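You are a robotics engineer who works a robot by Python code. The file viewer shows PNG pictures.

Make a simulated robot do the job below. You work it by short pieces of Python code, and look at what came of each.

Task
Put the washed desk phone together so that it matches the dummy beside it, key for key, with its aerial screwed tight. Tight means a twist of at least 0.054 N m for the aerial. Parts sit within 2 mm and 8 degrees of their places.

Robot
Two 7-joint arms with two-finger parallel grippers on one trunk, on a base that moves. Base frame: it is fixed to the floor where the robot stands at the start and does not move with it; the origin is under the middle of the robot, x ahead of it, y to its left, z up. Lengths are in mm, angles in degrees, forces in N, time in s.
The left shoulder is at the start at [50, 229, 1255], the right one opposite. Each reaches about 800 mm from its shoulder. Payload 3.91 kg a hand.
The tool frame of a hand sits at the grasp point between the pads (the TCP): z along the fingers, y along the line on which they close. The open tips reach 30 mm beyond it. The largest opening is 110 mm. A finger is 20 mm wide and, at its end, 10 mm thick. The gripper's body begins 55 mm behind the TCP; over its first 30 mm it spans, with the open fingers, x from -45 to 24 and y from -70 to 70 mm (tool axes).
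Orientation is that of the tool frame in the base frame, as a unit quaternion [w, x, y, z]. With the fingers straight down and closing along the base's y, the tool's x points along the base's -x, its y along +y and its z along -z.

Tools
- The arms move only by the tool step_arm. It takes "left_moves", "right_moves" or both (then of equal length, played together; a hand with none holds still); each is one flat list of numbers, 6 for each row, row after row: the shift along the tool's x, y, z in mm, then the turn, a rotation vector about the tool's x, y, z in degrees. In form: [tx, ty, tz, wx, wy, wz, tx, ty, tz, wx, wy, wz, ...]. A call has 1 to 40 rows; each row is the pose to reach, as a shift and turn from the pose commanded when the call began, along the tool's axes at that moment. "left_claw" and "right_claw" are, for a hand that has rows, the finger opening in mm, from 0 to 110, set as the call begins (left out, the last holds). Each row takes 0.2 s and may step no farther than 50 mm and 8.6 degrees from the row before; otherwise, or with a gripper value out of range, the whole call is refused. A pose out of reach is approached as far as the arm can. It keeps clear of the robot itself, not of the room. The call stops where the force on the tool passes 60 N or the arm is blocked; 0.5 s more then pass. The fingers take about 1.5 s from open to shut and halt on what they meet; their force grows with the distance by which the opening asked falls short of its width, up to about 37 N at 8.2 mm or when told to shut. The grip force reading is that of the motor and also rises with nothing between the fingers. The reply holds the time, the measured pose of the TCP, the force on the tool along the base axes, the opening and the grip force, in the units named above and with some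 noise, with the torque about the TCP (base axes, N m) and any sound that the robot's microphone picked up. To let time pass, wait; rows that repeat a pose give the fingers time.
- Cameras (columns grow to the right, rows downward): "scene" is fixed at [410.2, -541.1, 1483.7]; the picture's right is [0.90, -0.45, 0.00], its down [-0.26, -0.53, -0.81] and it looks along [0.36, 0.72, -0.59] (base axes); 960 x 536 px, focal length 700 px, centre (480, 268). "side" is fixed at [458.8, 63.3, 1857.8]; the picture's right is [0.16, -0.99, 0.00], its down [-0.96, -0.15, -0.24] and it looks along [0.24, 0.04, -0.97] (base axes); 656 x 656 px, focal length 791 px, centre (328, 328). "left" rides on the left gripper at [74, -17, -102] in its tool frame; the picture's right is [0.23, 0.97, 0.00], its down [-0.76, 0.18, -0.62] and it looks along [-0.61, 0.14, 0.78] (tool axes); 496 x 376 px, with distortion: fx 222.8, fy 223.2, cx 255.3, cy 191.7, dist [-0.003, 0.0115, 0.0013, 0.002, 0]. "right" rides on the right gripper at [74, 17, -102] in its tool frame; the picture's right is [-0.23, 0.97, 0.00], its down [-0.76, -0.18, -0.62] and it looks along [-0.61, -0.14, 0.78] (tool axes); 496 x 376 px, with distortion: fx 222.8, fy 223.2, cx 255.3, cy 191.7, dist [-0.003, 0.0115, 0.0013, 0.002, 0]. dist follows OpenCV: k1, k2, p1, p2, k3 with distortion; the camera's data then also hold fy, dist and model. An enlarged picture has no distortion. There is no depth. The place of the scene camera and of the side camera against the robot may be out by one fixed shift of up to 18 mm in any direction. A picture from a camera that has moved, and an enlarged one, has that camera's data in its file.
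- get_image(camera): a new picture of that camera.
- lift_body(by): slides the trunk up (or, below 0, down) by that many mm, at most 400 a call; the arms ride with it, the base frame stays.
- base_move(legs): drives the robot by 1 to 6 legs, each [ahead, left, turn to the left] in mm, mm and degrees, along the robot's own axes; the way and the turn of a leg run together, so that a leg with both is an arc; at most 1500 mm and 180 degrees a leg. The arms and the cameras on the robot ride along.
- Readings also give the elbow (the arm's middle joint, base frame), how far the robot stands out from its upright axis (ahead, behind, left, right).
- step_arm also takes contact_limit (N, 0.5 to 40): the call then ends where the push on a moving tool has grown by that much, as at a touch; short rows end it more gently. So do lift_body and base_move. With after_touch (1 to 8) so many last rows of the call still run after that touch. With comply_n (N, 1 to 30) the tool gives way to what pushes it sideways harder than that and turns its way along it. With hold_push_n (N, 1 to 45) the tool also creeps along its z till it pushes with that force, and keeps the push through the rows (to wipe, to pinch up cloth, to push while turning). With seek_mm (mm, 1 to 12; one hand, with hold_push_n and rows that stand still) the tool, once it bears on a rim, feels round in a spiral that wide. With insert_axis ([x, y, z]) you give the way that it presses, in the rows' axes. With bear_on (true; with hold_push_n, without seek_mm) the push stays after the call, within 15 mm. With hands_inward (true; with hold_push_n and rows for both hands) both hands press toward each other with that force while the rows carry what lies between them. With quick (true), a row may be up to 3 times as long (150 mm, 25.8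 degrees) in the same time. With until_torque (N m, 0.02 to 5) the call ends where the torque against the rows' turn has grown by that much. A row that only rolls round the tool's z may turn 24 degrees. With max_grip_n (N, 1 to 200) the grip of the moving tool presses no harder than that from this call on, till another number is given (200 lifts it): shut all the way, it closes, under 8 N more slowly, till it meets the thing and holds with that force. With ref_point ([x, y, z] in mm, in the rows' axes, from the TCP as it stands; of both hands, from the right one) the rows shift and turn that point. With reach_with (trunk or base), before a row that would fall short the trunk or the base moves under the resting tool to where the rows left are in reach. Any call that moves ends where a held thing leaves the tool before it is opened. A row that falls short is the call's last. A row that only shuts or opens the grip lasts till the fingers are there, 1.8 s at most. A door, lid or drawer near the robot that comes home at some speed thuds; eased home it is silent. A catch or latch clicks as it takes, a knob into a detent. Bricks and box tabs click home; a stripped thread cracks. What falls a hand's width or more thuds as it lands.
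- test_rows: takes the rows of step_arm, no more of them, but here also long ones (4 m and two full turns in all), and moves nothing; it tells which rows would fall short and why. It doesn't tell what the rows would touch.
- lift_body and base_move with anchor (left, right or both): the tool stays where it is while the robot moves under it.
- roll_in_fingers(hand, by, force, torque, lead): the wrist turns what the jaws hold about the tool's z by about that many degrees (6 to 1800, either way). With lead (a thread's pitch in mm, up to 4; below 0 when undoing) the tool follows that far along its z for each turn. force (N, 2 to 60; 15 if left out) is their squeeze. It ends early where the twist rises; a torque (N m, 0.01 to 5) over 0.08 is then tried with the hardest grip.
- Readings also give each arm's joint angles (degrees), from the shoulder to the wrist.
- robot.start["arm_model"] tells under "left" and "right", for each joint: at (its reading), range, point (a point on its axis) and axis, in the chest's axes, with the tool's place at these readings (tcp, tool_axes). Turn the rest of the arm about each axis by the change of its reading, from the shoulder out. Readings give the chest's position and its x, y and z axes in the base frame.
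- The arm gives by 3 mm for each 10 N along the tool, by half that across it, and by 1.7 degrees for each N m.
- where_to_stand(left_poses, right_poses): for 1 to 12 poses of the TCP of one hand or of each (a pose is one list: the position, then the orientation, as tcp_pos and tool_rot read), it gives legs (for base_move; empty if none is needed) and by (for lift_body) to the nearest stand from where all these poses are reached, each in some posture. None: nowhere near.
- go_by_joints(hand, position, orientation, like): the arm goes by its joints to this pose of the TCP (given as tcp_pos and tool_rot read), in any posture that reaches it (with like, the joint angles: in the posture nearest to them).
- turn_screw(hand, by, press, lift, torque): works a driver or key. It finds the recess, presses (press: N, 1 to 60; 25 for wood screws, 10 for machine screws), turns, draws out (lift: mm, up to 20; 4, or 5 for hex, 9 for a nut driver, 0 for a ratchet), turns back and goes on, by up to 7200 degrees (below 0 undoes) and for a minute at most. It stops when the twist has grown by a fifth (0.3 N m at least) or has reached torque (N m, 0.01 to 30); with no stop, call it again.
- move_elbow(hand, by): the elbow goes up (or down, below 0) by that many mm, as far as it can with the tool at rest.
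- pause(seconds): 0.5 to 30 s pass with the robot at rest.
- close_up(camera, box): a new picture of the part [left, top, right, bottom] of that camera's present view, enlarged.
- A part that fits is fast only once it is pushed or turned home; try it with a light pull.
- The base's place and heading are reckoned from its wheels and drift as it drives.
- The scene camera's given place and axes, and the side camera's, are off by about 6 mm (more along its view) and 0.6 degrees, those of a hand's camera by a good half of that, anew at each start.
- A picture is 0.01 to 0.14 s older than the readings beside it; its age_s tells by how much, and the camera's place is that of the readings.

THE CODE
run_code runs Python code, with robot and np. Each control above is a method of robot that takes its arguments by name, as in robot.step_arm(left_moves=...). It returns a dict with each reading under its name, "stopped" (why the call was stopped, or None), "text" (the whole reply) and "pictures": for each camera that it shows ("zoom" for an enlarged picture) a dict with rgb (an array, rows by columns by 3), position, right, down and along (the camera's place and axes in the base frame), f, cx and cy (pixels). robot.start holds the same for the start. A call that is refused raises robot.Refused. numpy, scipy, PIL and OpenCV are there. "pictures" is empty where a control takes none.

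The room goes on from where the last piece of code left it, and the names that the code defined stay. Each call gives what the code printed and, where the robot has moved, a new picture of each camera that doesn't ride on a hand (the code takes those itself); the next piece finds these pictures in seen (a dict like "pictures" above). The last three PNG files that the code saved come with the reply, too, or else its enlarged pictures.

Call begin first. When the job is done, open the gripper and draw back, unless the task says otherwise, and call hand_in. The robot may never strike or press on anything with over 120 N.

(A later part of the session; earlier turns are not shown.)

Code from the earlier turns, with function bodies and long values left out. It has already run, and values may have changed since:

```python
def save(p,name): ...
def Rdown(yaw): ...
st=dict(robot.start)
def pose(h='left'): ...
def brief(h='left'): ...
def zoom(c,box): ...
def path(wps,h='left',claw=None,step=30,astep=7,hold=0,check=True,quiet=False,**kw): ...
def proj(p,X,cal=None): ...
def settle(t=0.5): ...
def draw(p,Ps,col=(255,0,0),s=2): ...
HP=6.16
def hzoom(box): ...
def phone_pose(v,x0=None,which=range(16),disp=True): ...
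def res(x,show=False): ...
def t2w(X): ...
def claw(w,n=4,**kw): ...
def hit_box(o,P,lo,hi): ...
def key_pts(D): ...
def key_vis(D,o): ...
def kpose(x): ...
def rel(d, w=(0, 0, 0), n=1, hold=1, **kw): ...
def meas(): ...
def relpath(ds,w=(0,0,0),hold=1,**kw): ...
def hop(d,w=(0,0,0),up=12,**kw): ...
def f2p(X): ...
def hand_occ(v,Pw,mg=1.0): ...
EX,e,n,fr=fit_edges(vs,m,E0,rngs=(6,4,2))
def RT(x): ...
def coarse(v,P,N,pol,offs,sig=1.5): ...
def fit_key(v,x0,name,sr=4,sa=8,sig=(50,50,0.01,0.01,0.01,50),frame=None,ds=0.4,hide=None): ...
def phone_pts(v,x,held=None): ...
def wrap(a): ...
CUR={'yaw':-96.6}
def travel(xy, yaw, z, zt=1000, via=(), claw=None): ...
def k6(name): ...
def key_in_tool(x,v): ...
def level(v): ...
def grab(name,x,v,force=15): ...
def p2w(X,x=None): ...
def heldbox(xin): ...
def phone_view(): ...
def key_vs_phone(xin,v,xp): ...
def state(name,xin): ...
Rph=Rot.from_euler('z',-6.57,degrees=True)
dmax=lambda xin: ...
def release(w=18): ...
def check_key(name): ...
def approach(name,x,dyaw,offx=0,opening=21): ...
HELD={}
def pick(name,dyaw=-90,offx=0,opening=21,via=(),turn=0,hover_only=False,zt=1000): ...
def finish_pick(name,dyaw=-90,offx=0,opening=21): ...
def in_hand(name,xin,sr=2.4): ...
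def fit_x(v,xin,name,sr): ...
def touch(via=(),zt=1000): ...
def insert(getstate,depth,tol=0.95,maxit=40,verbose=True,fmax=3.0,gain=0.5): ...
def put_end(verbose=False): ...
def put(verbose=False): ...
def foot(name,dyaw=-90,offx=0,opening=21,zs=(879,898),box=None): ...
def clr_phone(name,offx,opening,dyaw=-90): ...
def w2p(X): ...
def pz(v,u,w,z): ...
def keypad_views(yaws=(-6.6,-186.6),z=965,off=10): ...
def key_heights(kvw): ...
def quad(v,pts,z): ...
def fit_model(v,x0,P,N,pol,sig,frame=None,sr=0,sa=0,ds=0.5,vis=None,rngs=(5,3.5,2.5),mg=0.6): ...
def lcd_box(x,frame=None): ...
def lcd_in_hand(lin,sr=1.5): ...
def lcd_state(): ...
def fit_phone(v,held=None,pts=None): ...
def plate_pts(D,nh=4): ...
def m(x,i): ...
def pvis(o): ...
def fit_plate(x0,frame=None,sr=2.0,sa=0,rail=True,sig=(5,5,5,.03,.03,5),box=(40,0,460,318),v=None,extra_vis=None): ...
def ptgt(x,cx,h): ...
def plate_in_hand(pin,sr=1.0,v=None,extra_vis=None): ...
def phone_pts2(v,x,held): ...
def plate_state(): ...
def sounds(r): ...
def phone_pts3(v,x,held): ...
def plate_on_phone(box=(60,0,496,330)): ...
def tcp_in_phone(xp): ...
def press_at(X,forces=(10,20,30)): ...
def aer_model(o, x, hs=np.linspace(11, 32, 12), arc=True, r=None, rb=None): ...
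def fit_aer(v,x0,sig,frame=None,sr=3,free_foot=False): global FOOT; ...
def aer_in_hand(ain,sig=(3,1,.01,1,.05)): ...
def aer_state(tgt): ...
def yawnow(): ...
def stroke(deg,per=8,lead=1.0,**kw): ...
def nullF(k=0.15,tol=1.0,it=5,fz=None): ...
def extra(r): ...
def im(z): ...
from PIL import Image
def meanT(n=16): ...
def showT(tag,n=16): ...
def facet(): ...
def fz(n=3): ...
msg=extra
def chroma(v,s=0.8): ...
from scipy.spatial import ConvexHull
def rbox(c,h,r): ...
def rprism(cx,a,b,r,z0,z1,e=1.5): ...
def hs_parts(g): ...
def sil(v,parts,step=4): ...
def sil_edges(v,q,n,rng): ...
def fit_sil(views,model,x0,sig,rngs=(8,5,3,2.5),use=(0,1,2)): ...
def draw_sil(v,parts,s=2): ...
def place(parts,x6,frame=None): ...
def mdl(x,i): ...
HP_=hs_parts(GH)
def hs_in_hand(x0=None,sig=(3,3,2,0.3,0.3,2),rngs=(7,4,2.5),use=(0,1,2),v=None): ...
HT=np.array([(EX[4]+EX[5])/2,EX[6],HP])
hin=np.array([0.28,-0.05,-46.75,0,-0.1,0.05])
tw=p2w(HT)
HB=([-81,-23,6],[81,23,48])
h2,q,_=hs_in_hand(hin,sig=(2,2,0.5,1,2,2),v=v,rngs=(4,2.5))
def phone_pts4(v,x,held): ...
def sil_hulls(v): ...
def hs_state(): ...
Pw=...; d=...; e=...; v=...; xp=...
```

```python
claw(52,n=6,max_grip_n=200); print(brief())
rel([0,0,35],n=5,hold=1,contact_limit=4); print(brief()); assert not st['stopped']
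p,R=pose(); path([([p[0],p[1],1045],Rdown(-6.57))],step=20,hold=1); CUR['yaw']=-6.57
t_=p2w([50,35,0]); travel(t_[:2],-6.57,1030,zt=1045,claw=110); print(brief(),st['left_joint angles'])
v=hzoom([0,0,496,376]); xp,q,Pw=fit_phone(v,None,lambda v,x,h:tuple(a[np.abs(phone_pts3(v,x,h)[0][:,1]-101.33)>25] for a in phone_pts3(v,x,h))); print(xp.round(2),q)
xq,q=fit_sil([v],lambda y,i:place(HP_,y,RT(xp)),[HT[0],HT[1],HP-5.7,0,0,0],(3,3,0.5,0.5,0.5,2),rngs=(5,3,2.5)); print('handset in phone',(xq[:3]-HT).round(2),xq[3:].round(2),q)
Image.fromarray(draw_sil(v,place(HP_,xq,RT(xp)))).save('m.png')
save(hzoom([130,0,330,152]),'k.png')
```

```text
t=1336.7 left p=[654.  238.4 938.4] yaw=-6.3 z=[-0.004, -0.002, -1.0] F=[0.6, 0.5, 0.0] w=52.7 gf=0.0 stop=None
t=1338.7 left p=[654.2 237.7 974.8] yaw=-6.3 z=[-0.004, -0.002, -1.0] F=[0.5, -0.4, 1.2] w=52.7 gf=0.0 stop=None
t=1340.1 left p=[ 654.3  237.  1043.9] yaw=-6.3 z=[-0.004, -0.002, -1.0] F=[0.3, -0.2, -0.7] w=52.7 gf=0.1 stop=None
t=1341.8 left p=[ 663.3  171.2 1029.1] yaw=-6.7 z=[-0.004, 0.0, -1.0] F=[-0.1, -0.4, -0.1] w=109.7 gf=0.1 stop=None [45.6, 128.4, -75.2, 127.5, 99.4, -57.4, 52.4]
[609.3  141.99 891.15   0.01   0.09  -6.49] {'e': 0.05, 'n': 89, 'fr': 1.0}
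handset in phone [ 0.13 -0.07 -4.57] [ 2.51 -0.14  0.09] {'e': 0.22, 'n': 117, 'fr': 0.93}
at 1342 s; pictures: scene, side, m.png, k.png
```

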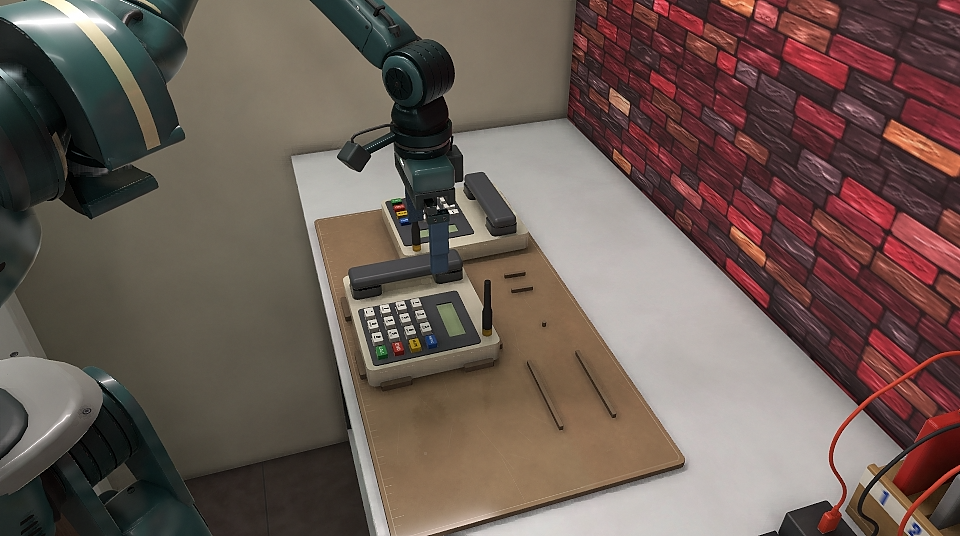

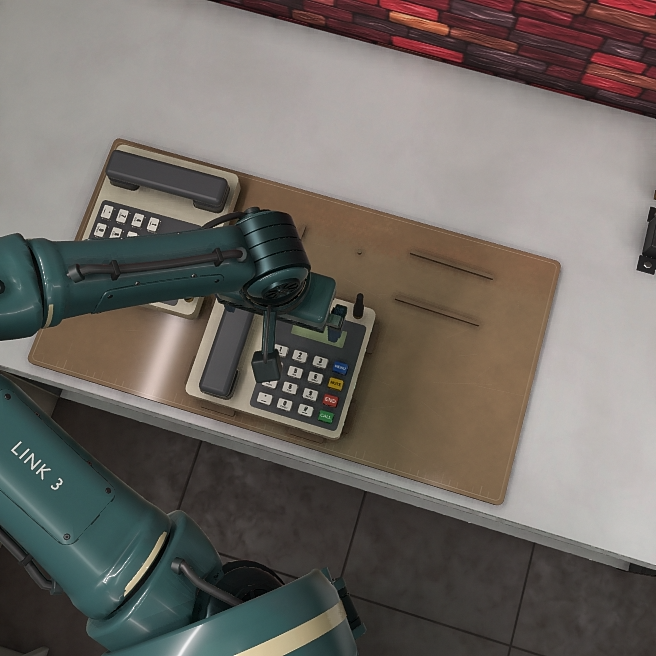

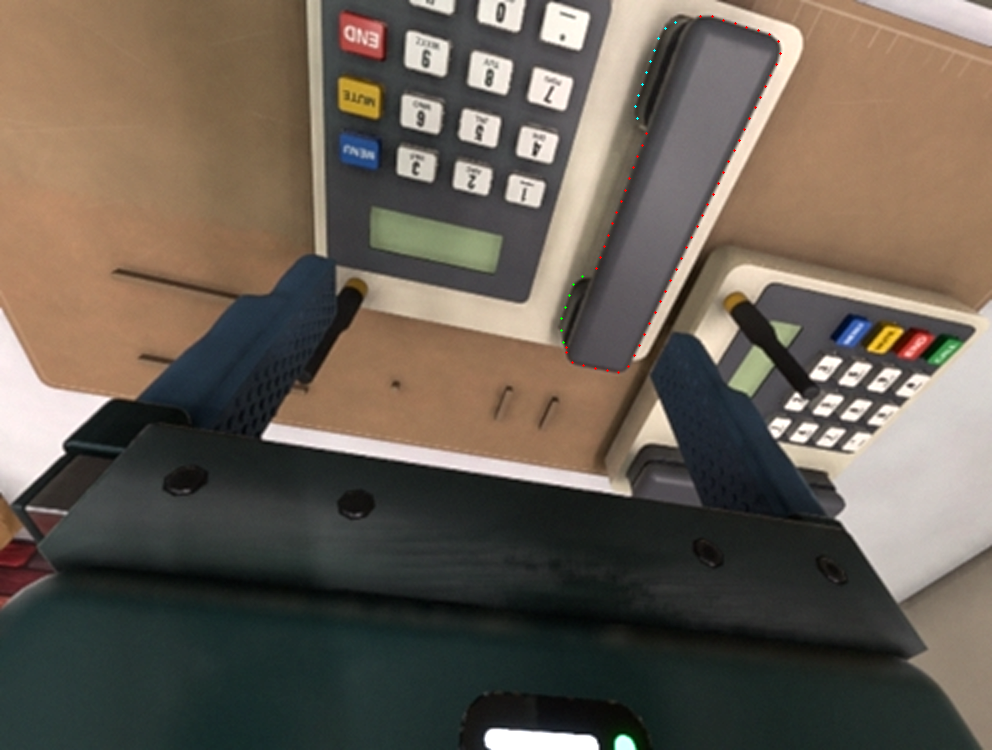

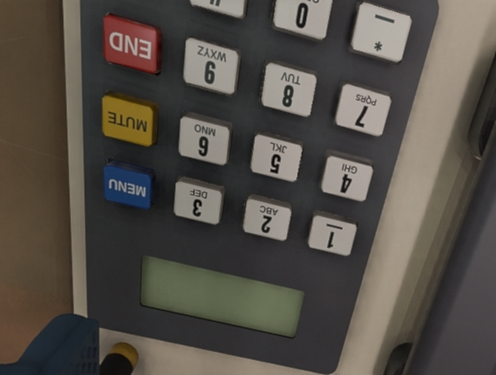

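```python
za=zoom('side',[70,135,250,325])
travel([600,-130],-6.57,1090,zt=1090); print(brief(),st['left_joint angles'],st['left_elbow'])
save(zoom('scene',[335,165,545,395]),'s.png')
zb=zoom('side',[70,135,250,325]); zc=zoom('side',[185,260,385,450])
Image.fromarray(np.hstack([za['rgb'],zb['rgb'],zc['rgb']])).save('d.png')
save(zoom('scene',[335,235,480,315]),'h.png')
```

```text
t=1345.4 left p=[ 599.6 -129.3 1092.4] yaw=-6.8 z=[0.006, -0.002, -1.0] F=[0.0, 0.1, 0.1] w=109.7 gf=0.1 stop=None [62.1, 60.8, -50.1, 114.8, 83.6, -109.1, 100.8] [663.8, 147.7, 1186.4]
at 1345 s; pictures: scene, side, s.png, d.png, h.png
```

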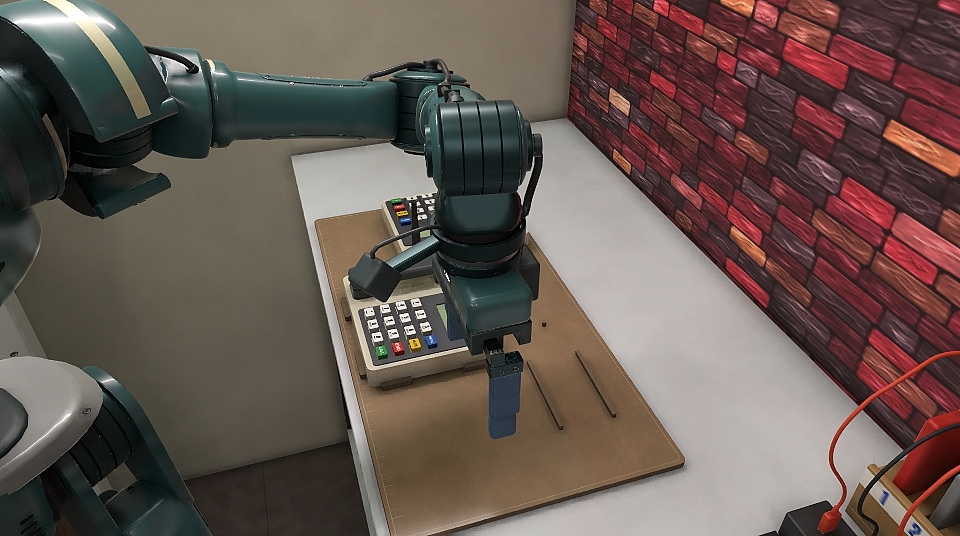

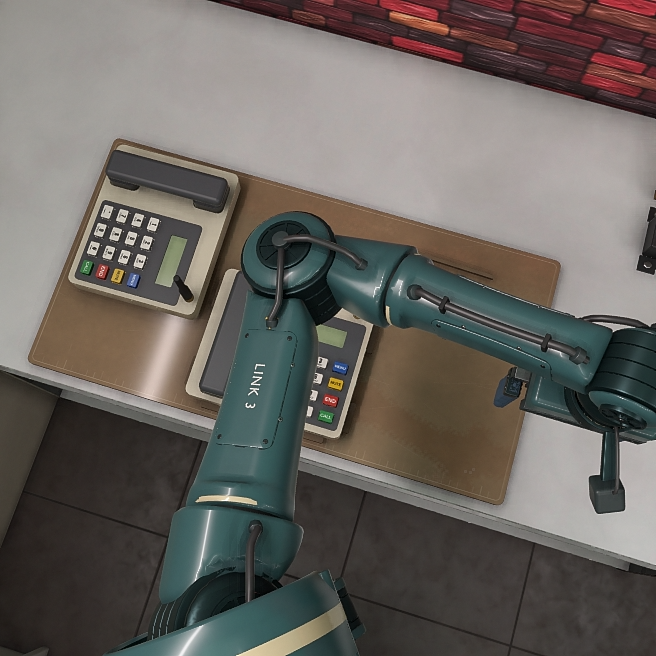

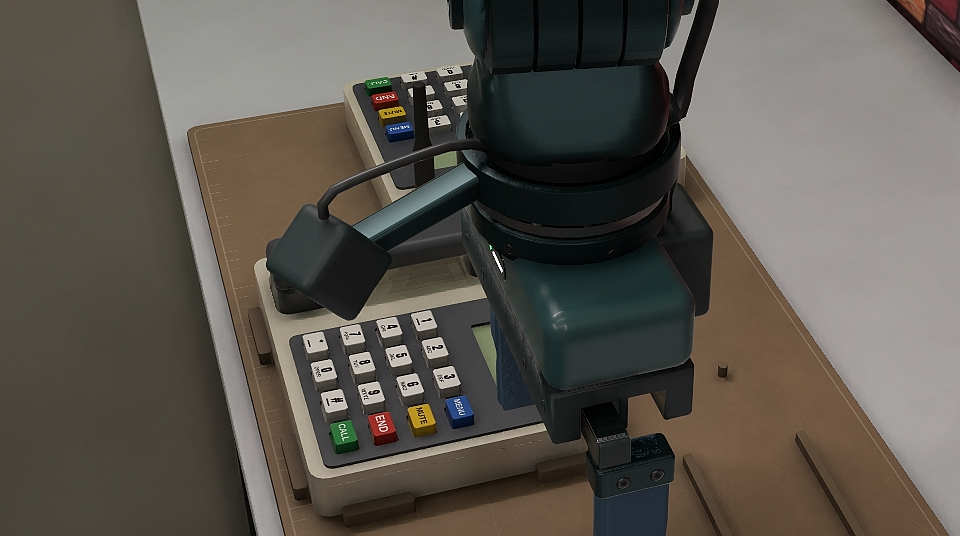

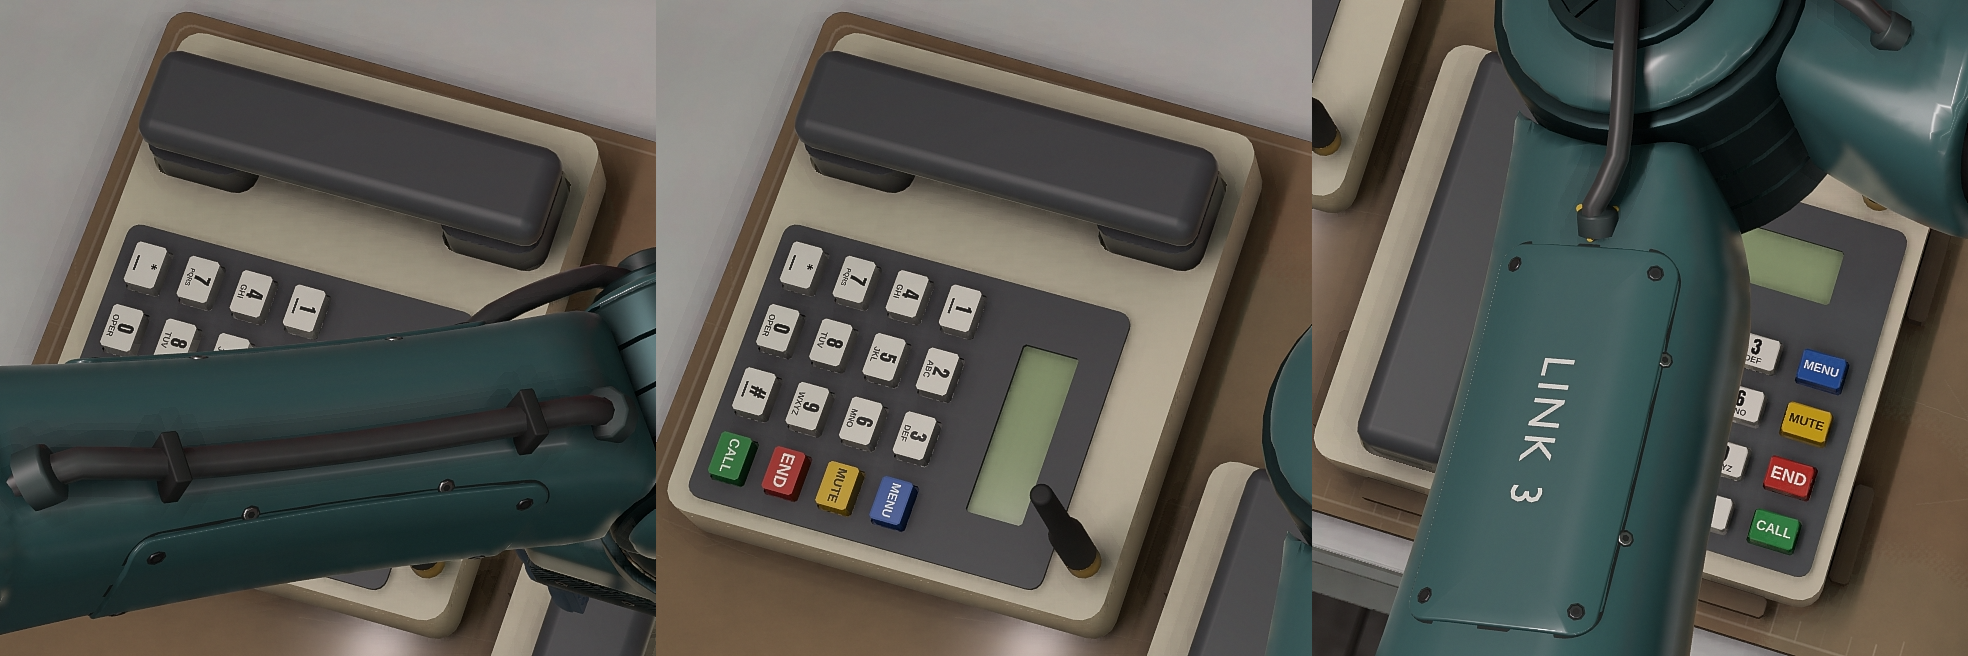

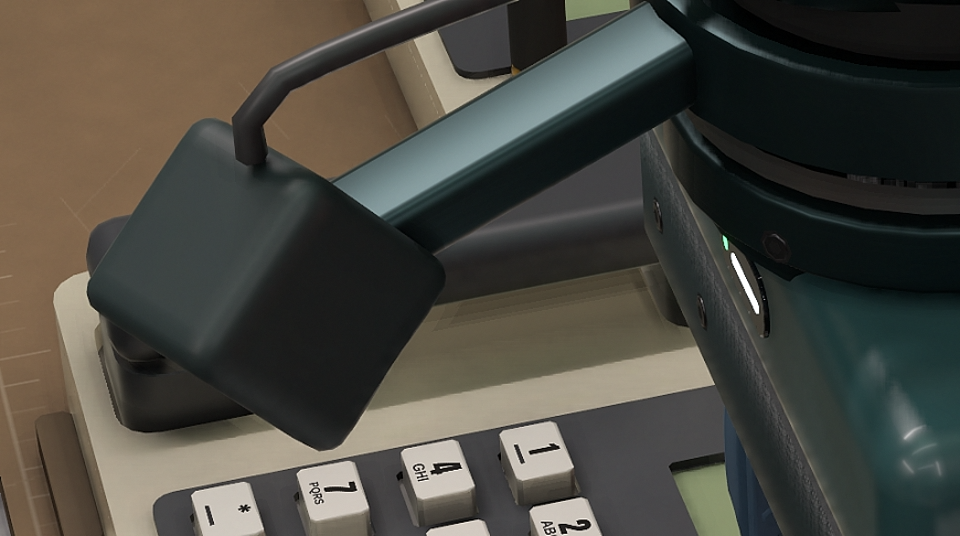

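```python
travel([750,340],-30,1100,zt=1100,via=[(680,100)]); print(brief(),st['left_joint angles'],st['left_elbow'])
zc=zoom('side',[190,260,380,450])
a=Image.fromarray(zb['rgb']).rotate(90+16,Image.BICUBIC); b=Image.fromarray(zc['rgb']).rotate(14,Image.BICUBIC)
Image.fromarray(np.hstack([np.array(a),np.array(b)])).save('d.png')
save(zoom('scene',[330,240,520,395]),'s.png')
save(zoom('scene',[335,235,480,315]),'h.png')
```

```text
t=1350.1 left p=[ 749.7  344.1 1098. ] yaw=-29.8 z=[0.003, -0.005, -1.0] F=[0.7, 0.5, -0.4] w=109.7 gf=0.0 stop=None [70.2, 135.1, -82.3, 95.8, 103.5, -82.1, -9.7] [462.9, 430.1, 1328.0]
at 1350 s; pictures: scene, side, d.png, s.png, h.png
```

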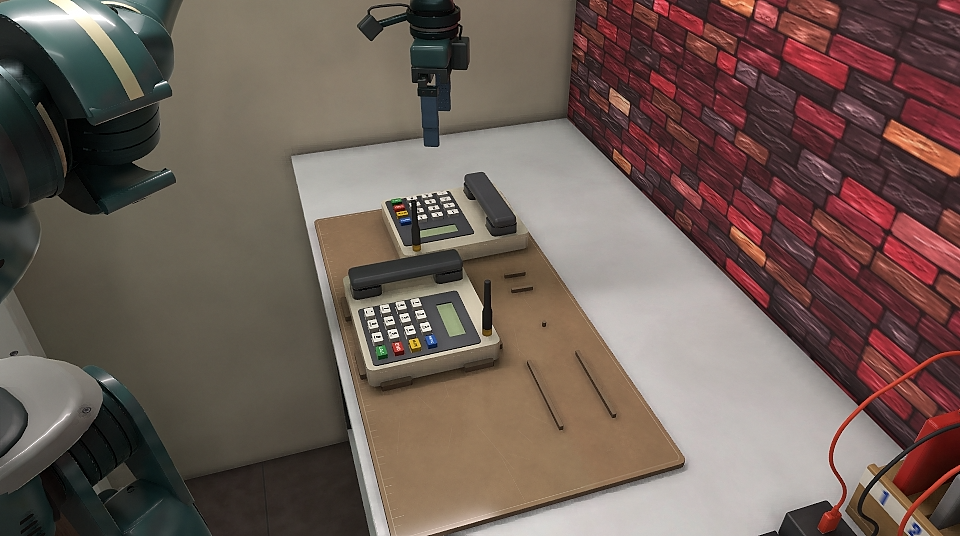

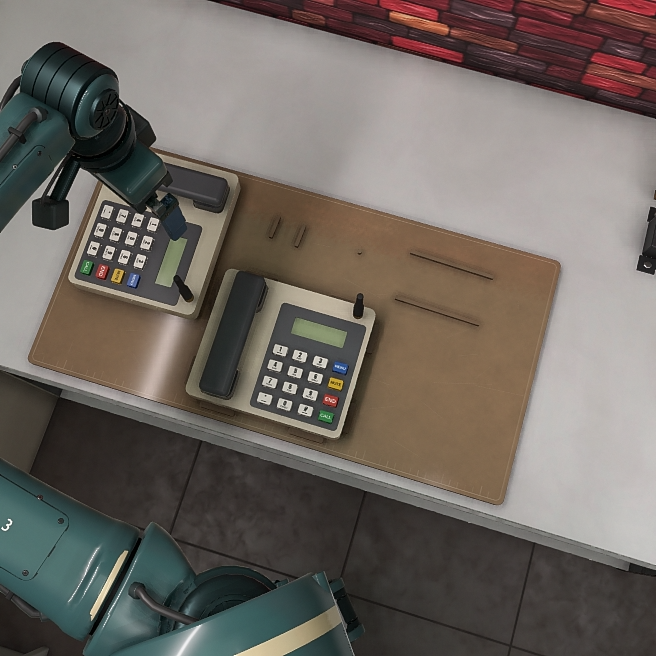

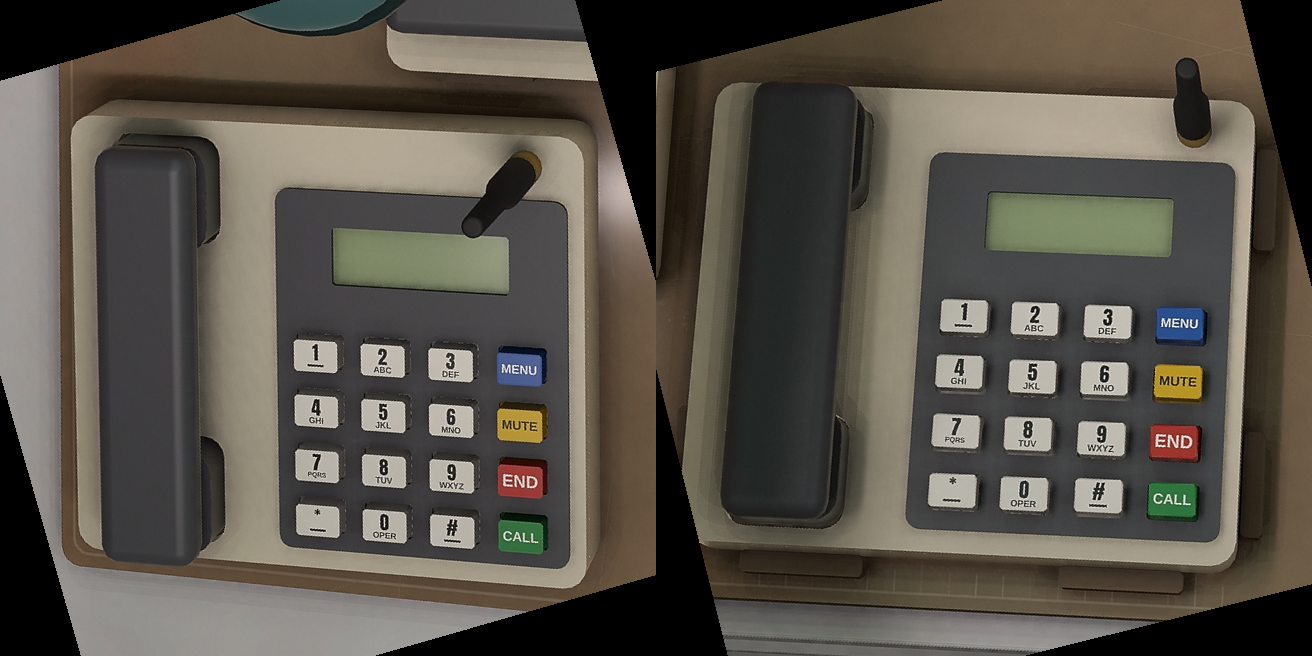

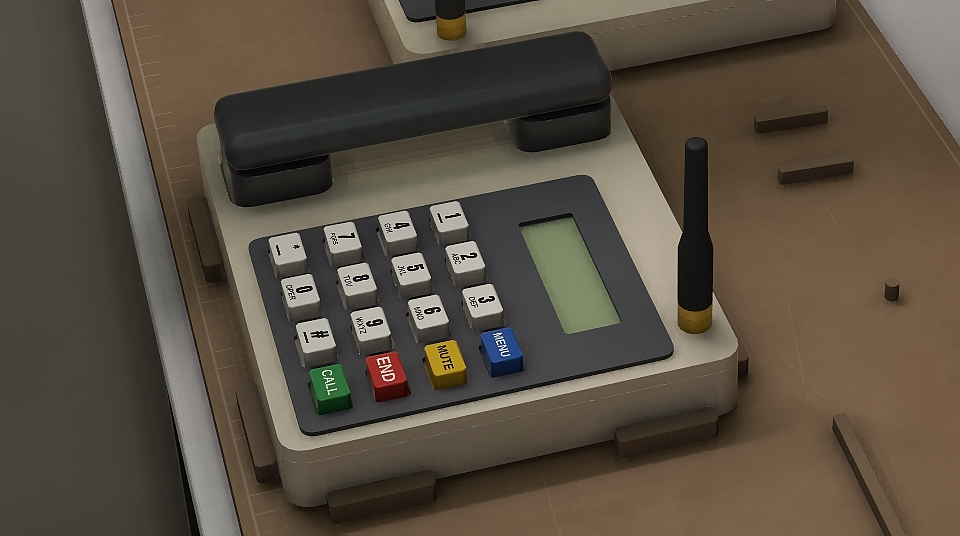

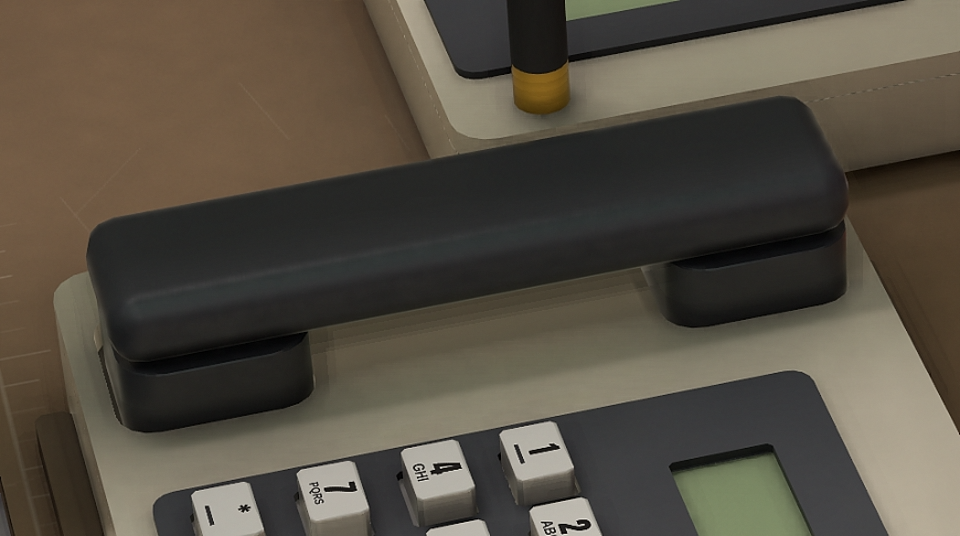

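```python
p,R=pose(); path([([p[0]-10,p[1],1160],R)],step=15,hold=1)
r=settle(2.0); print(brief(),msg(r))
a=zoom('scene',[402,236,430,258])['rgb']; b=zoom('scene',[473,320,501,342])['rgb']
Image.fromarray(np.hstack([a,b])).save('a.png')
```

```text
t=1351.4 left p=[ 738.9  339.  1162.4] yaw=-29.7 z=[0.001, -0.002, -1.0] F=[0.2, 0.1, -0.6] w=109.7 gf=0.0 stop=None
t=1353.4 left p=[ 739.3  339.1 1162.2] yaw=-29.7 z=[0.001, -0.002, -1.0] F=[-0.5, -0.8, -0.3] w=109.7 gf=0.1 stop=None ['t: 1353.4']
at 1353 s; pictures: scene, side, a.png
```

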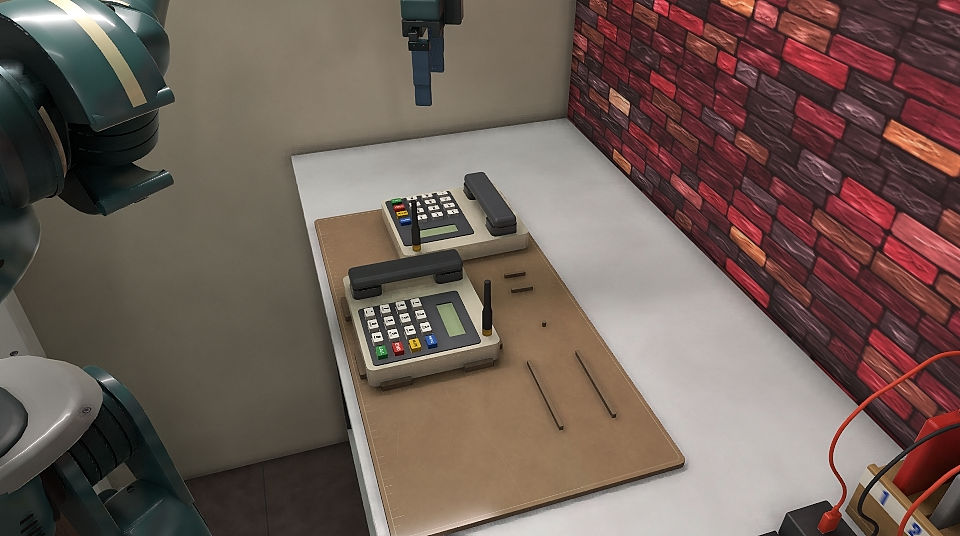

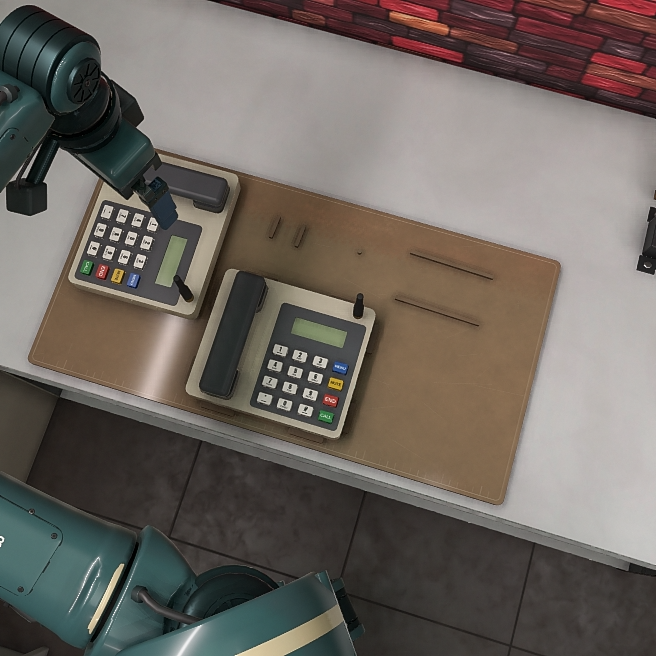

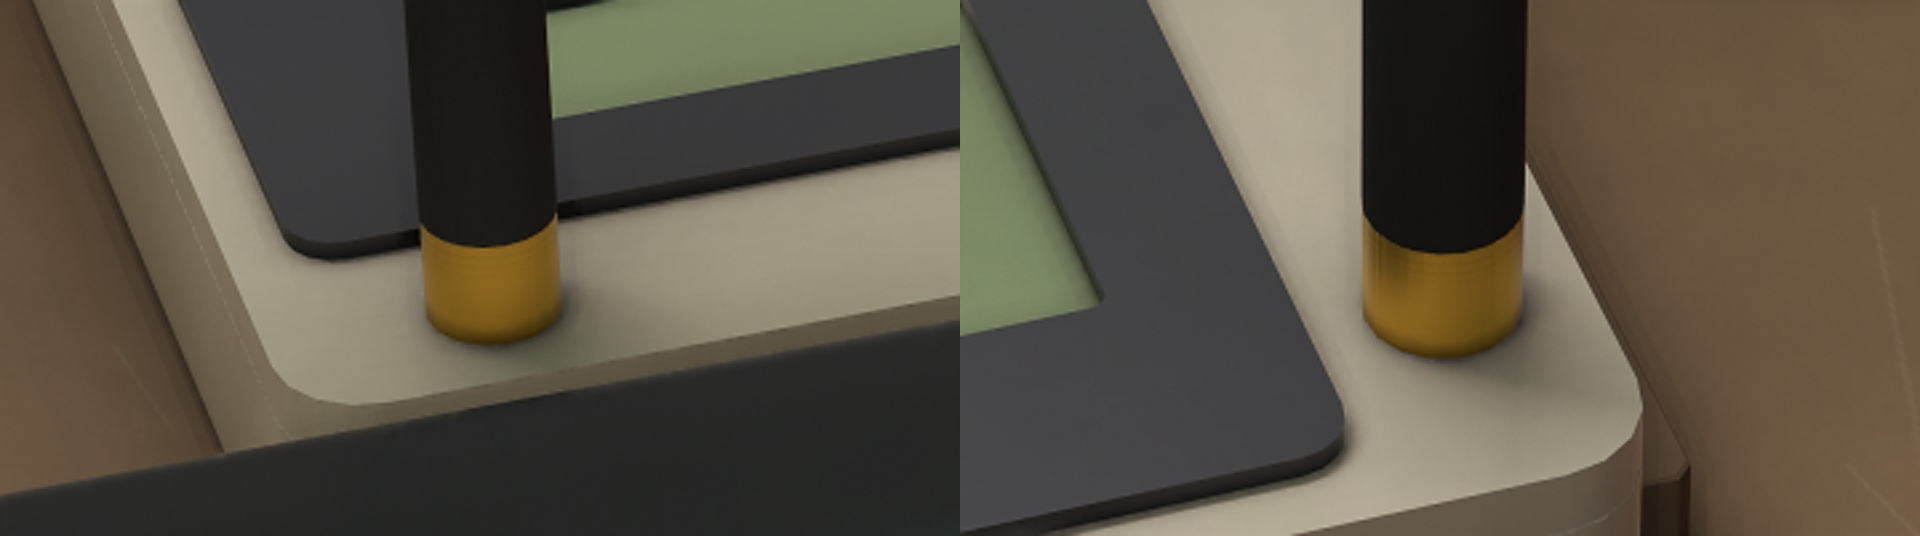

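Request:
hand_in()

```text
Handed in.
```

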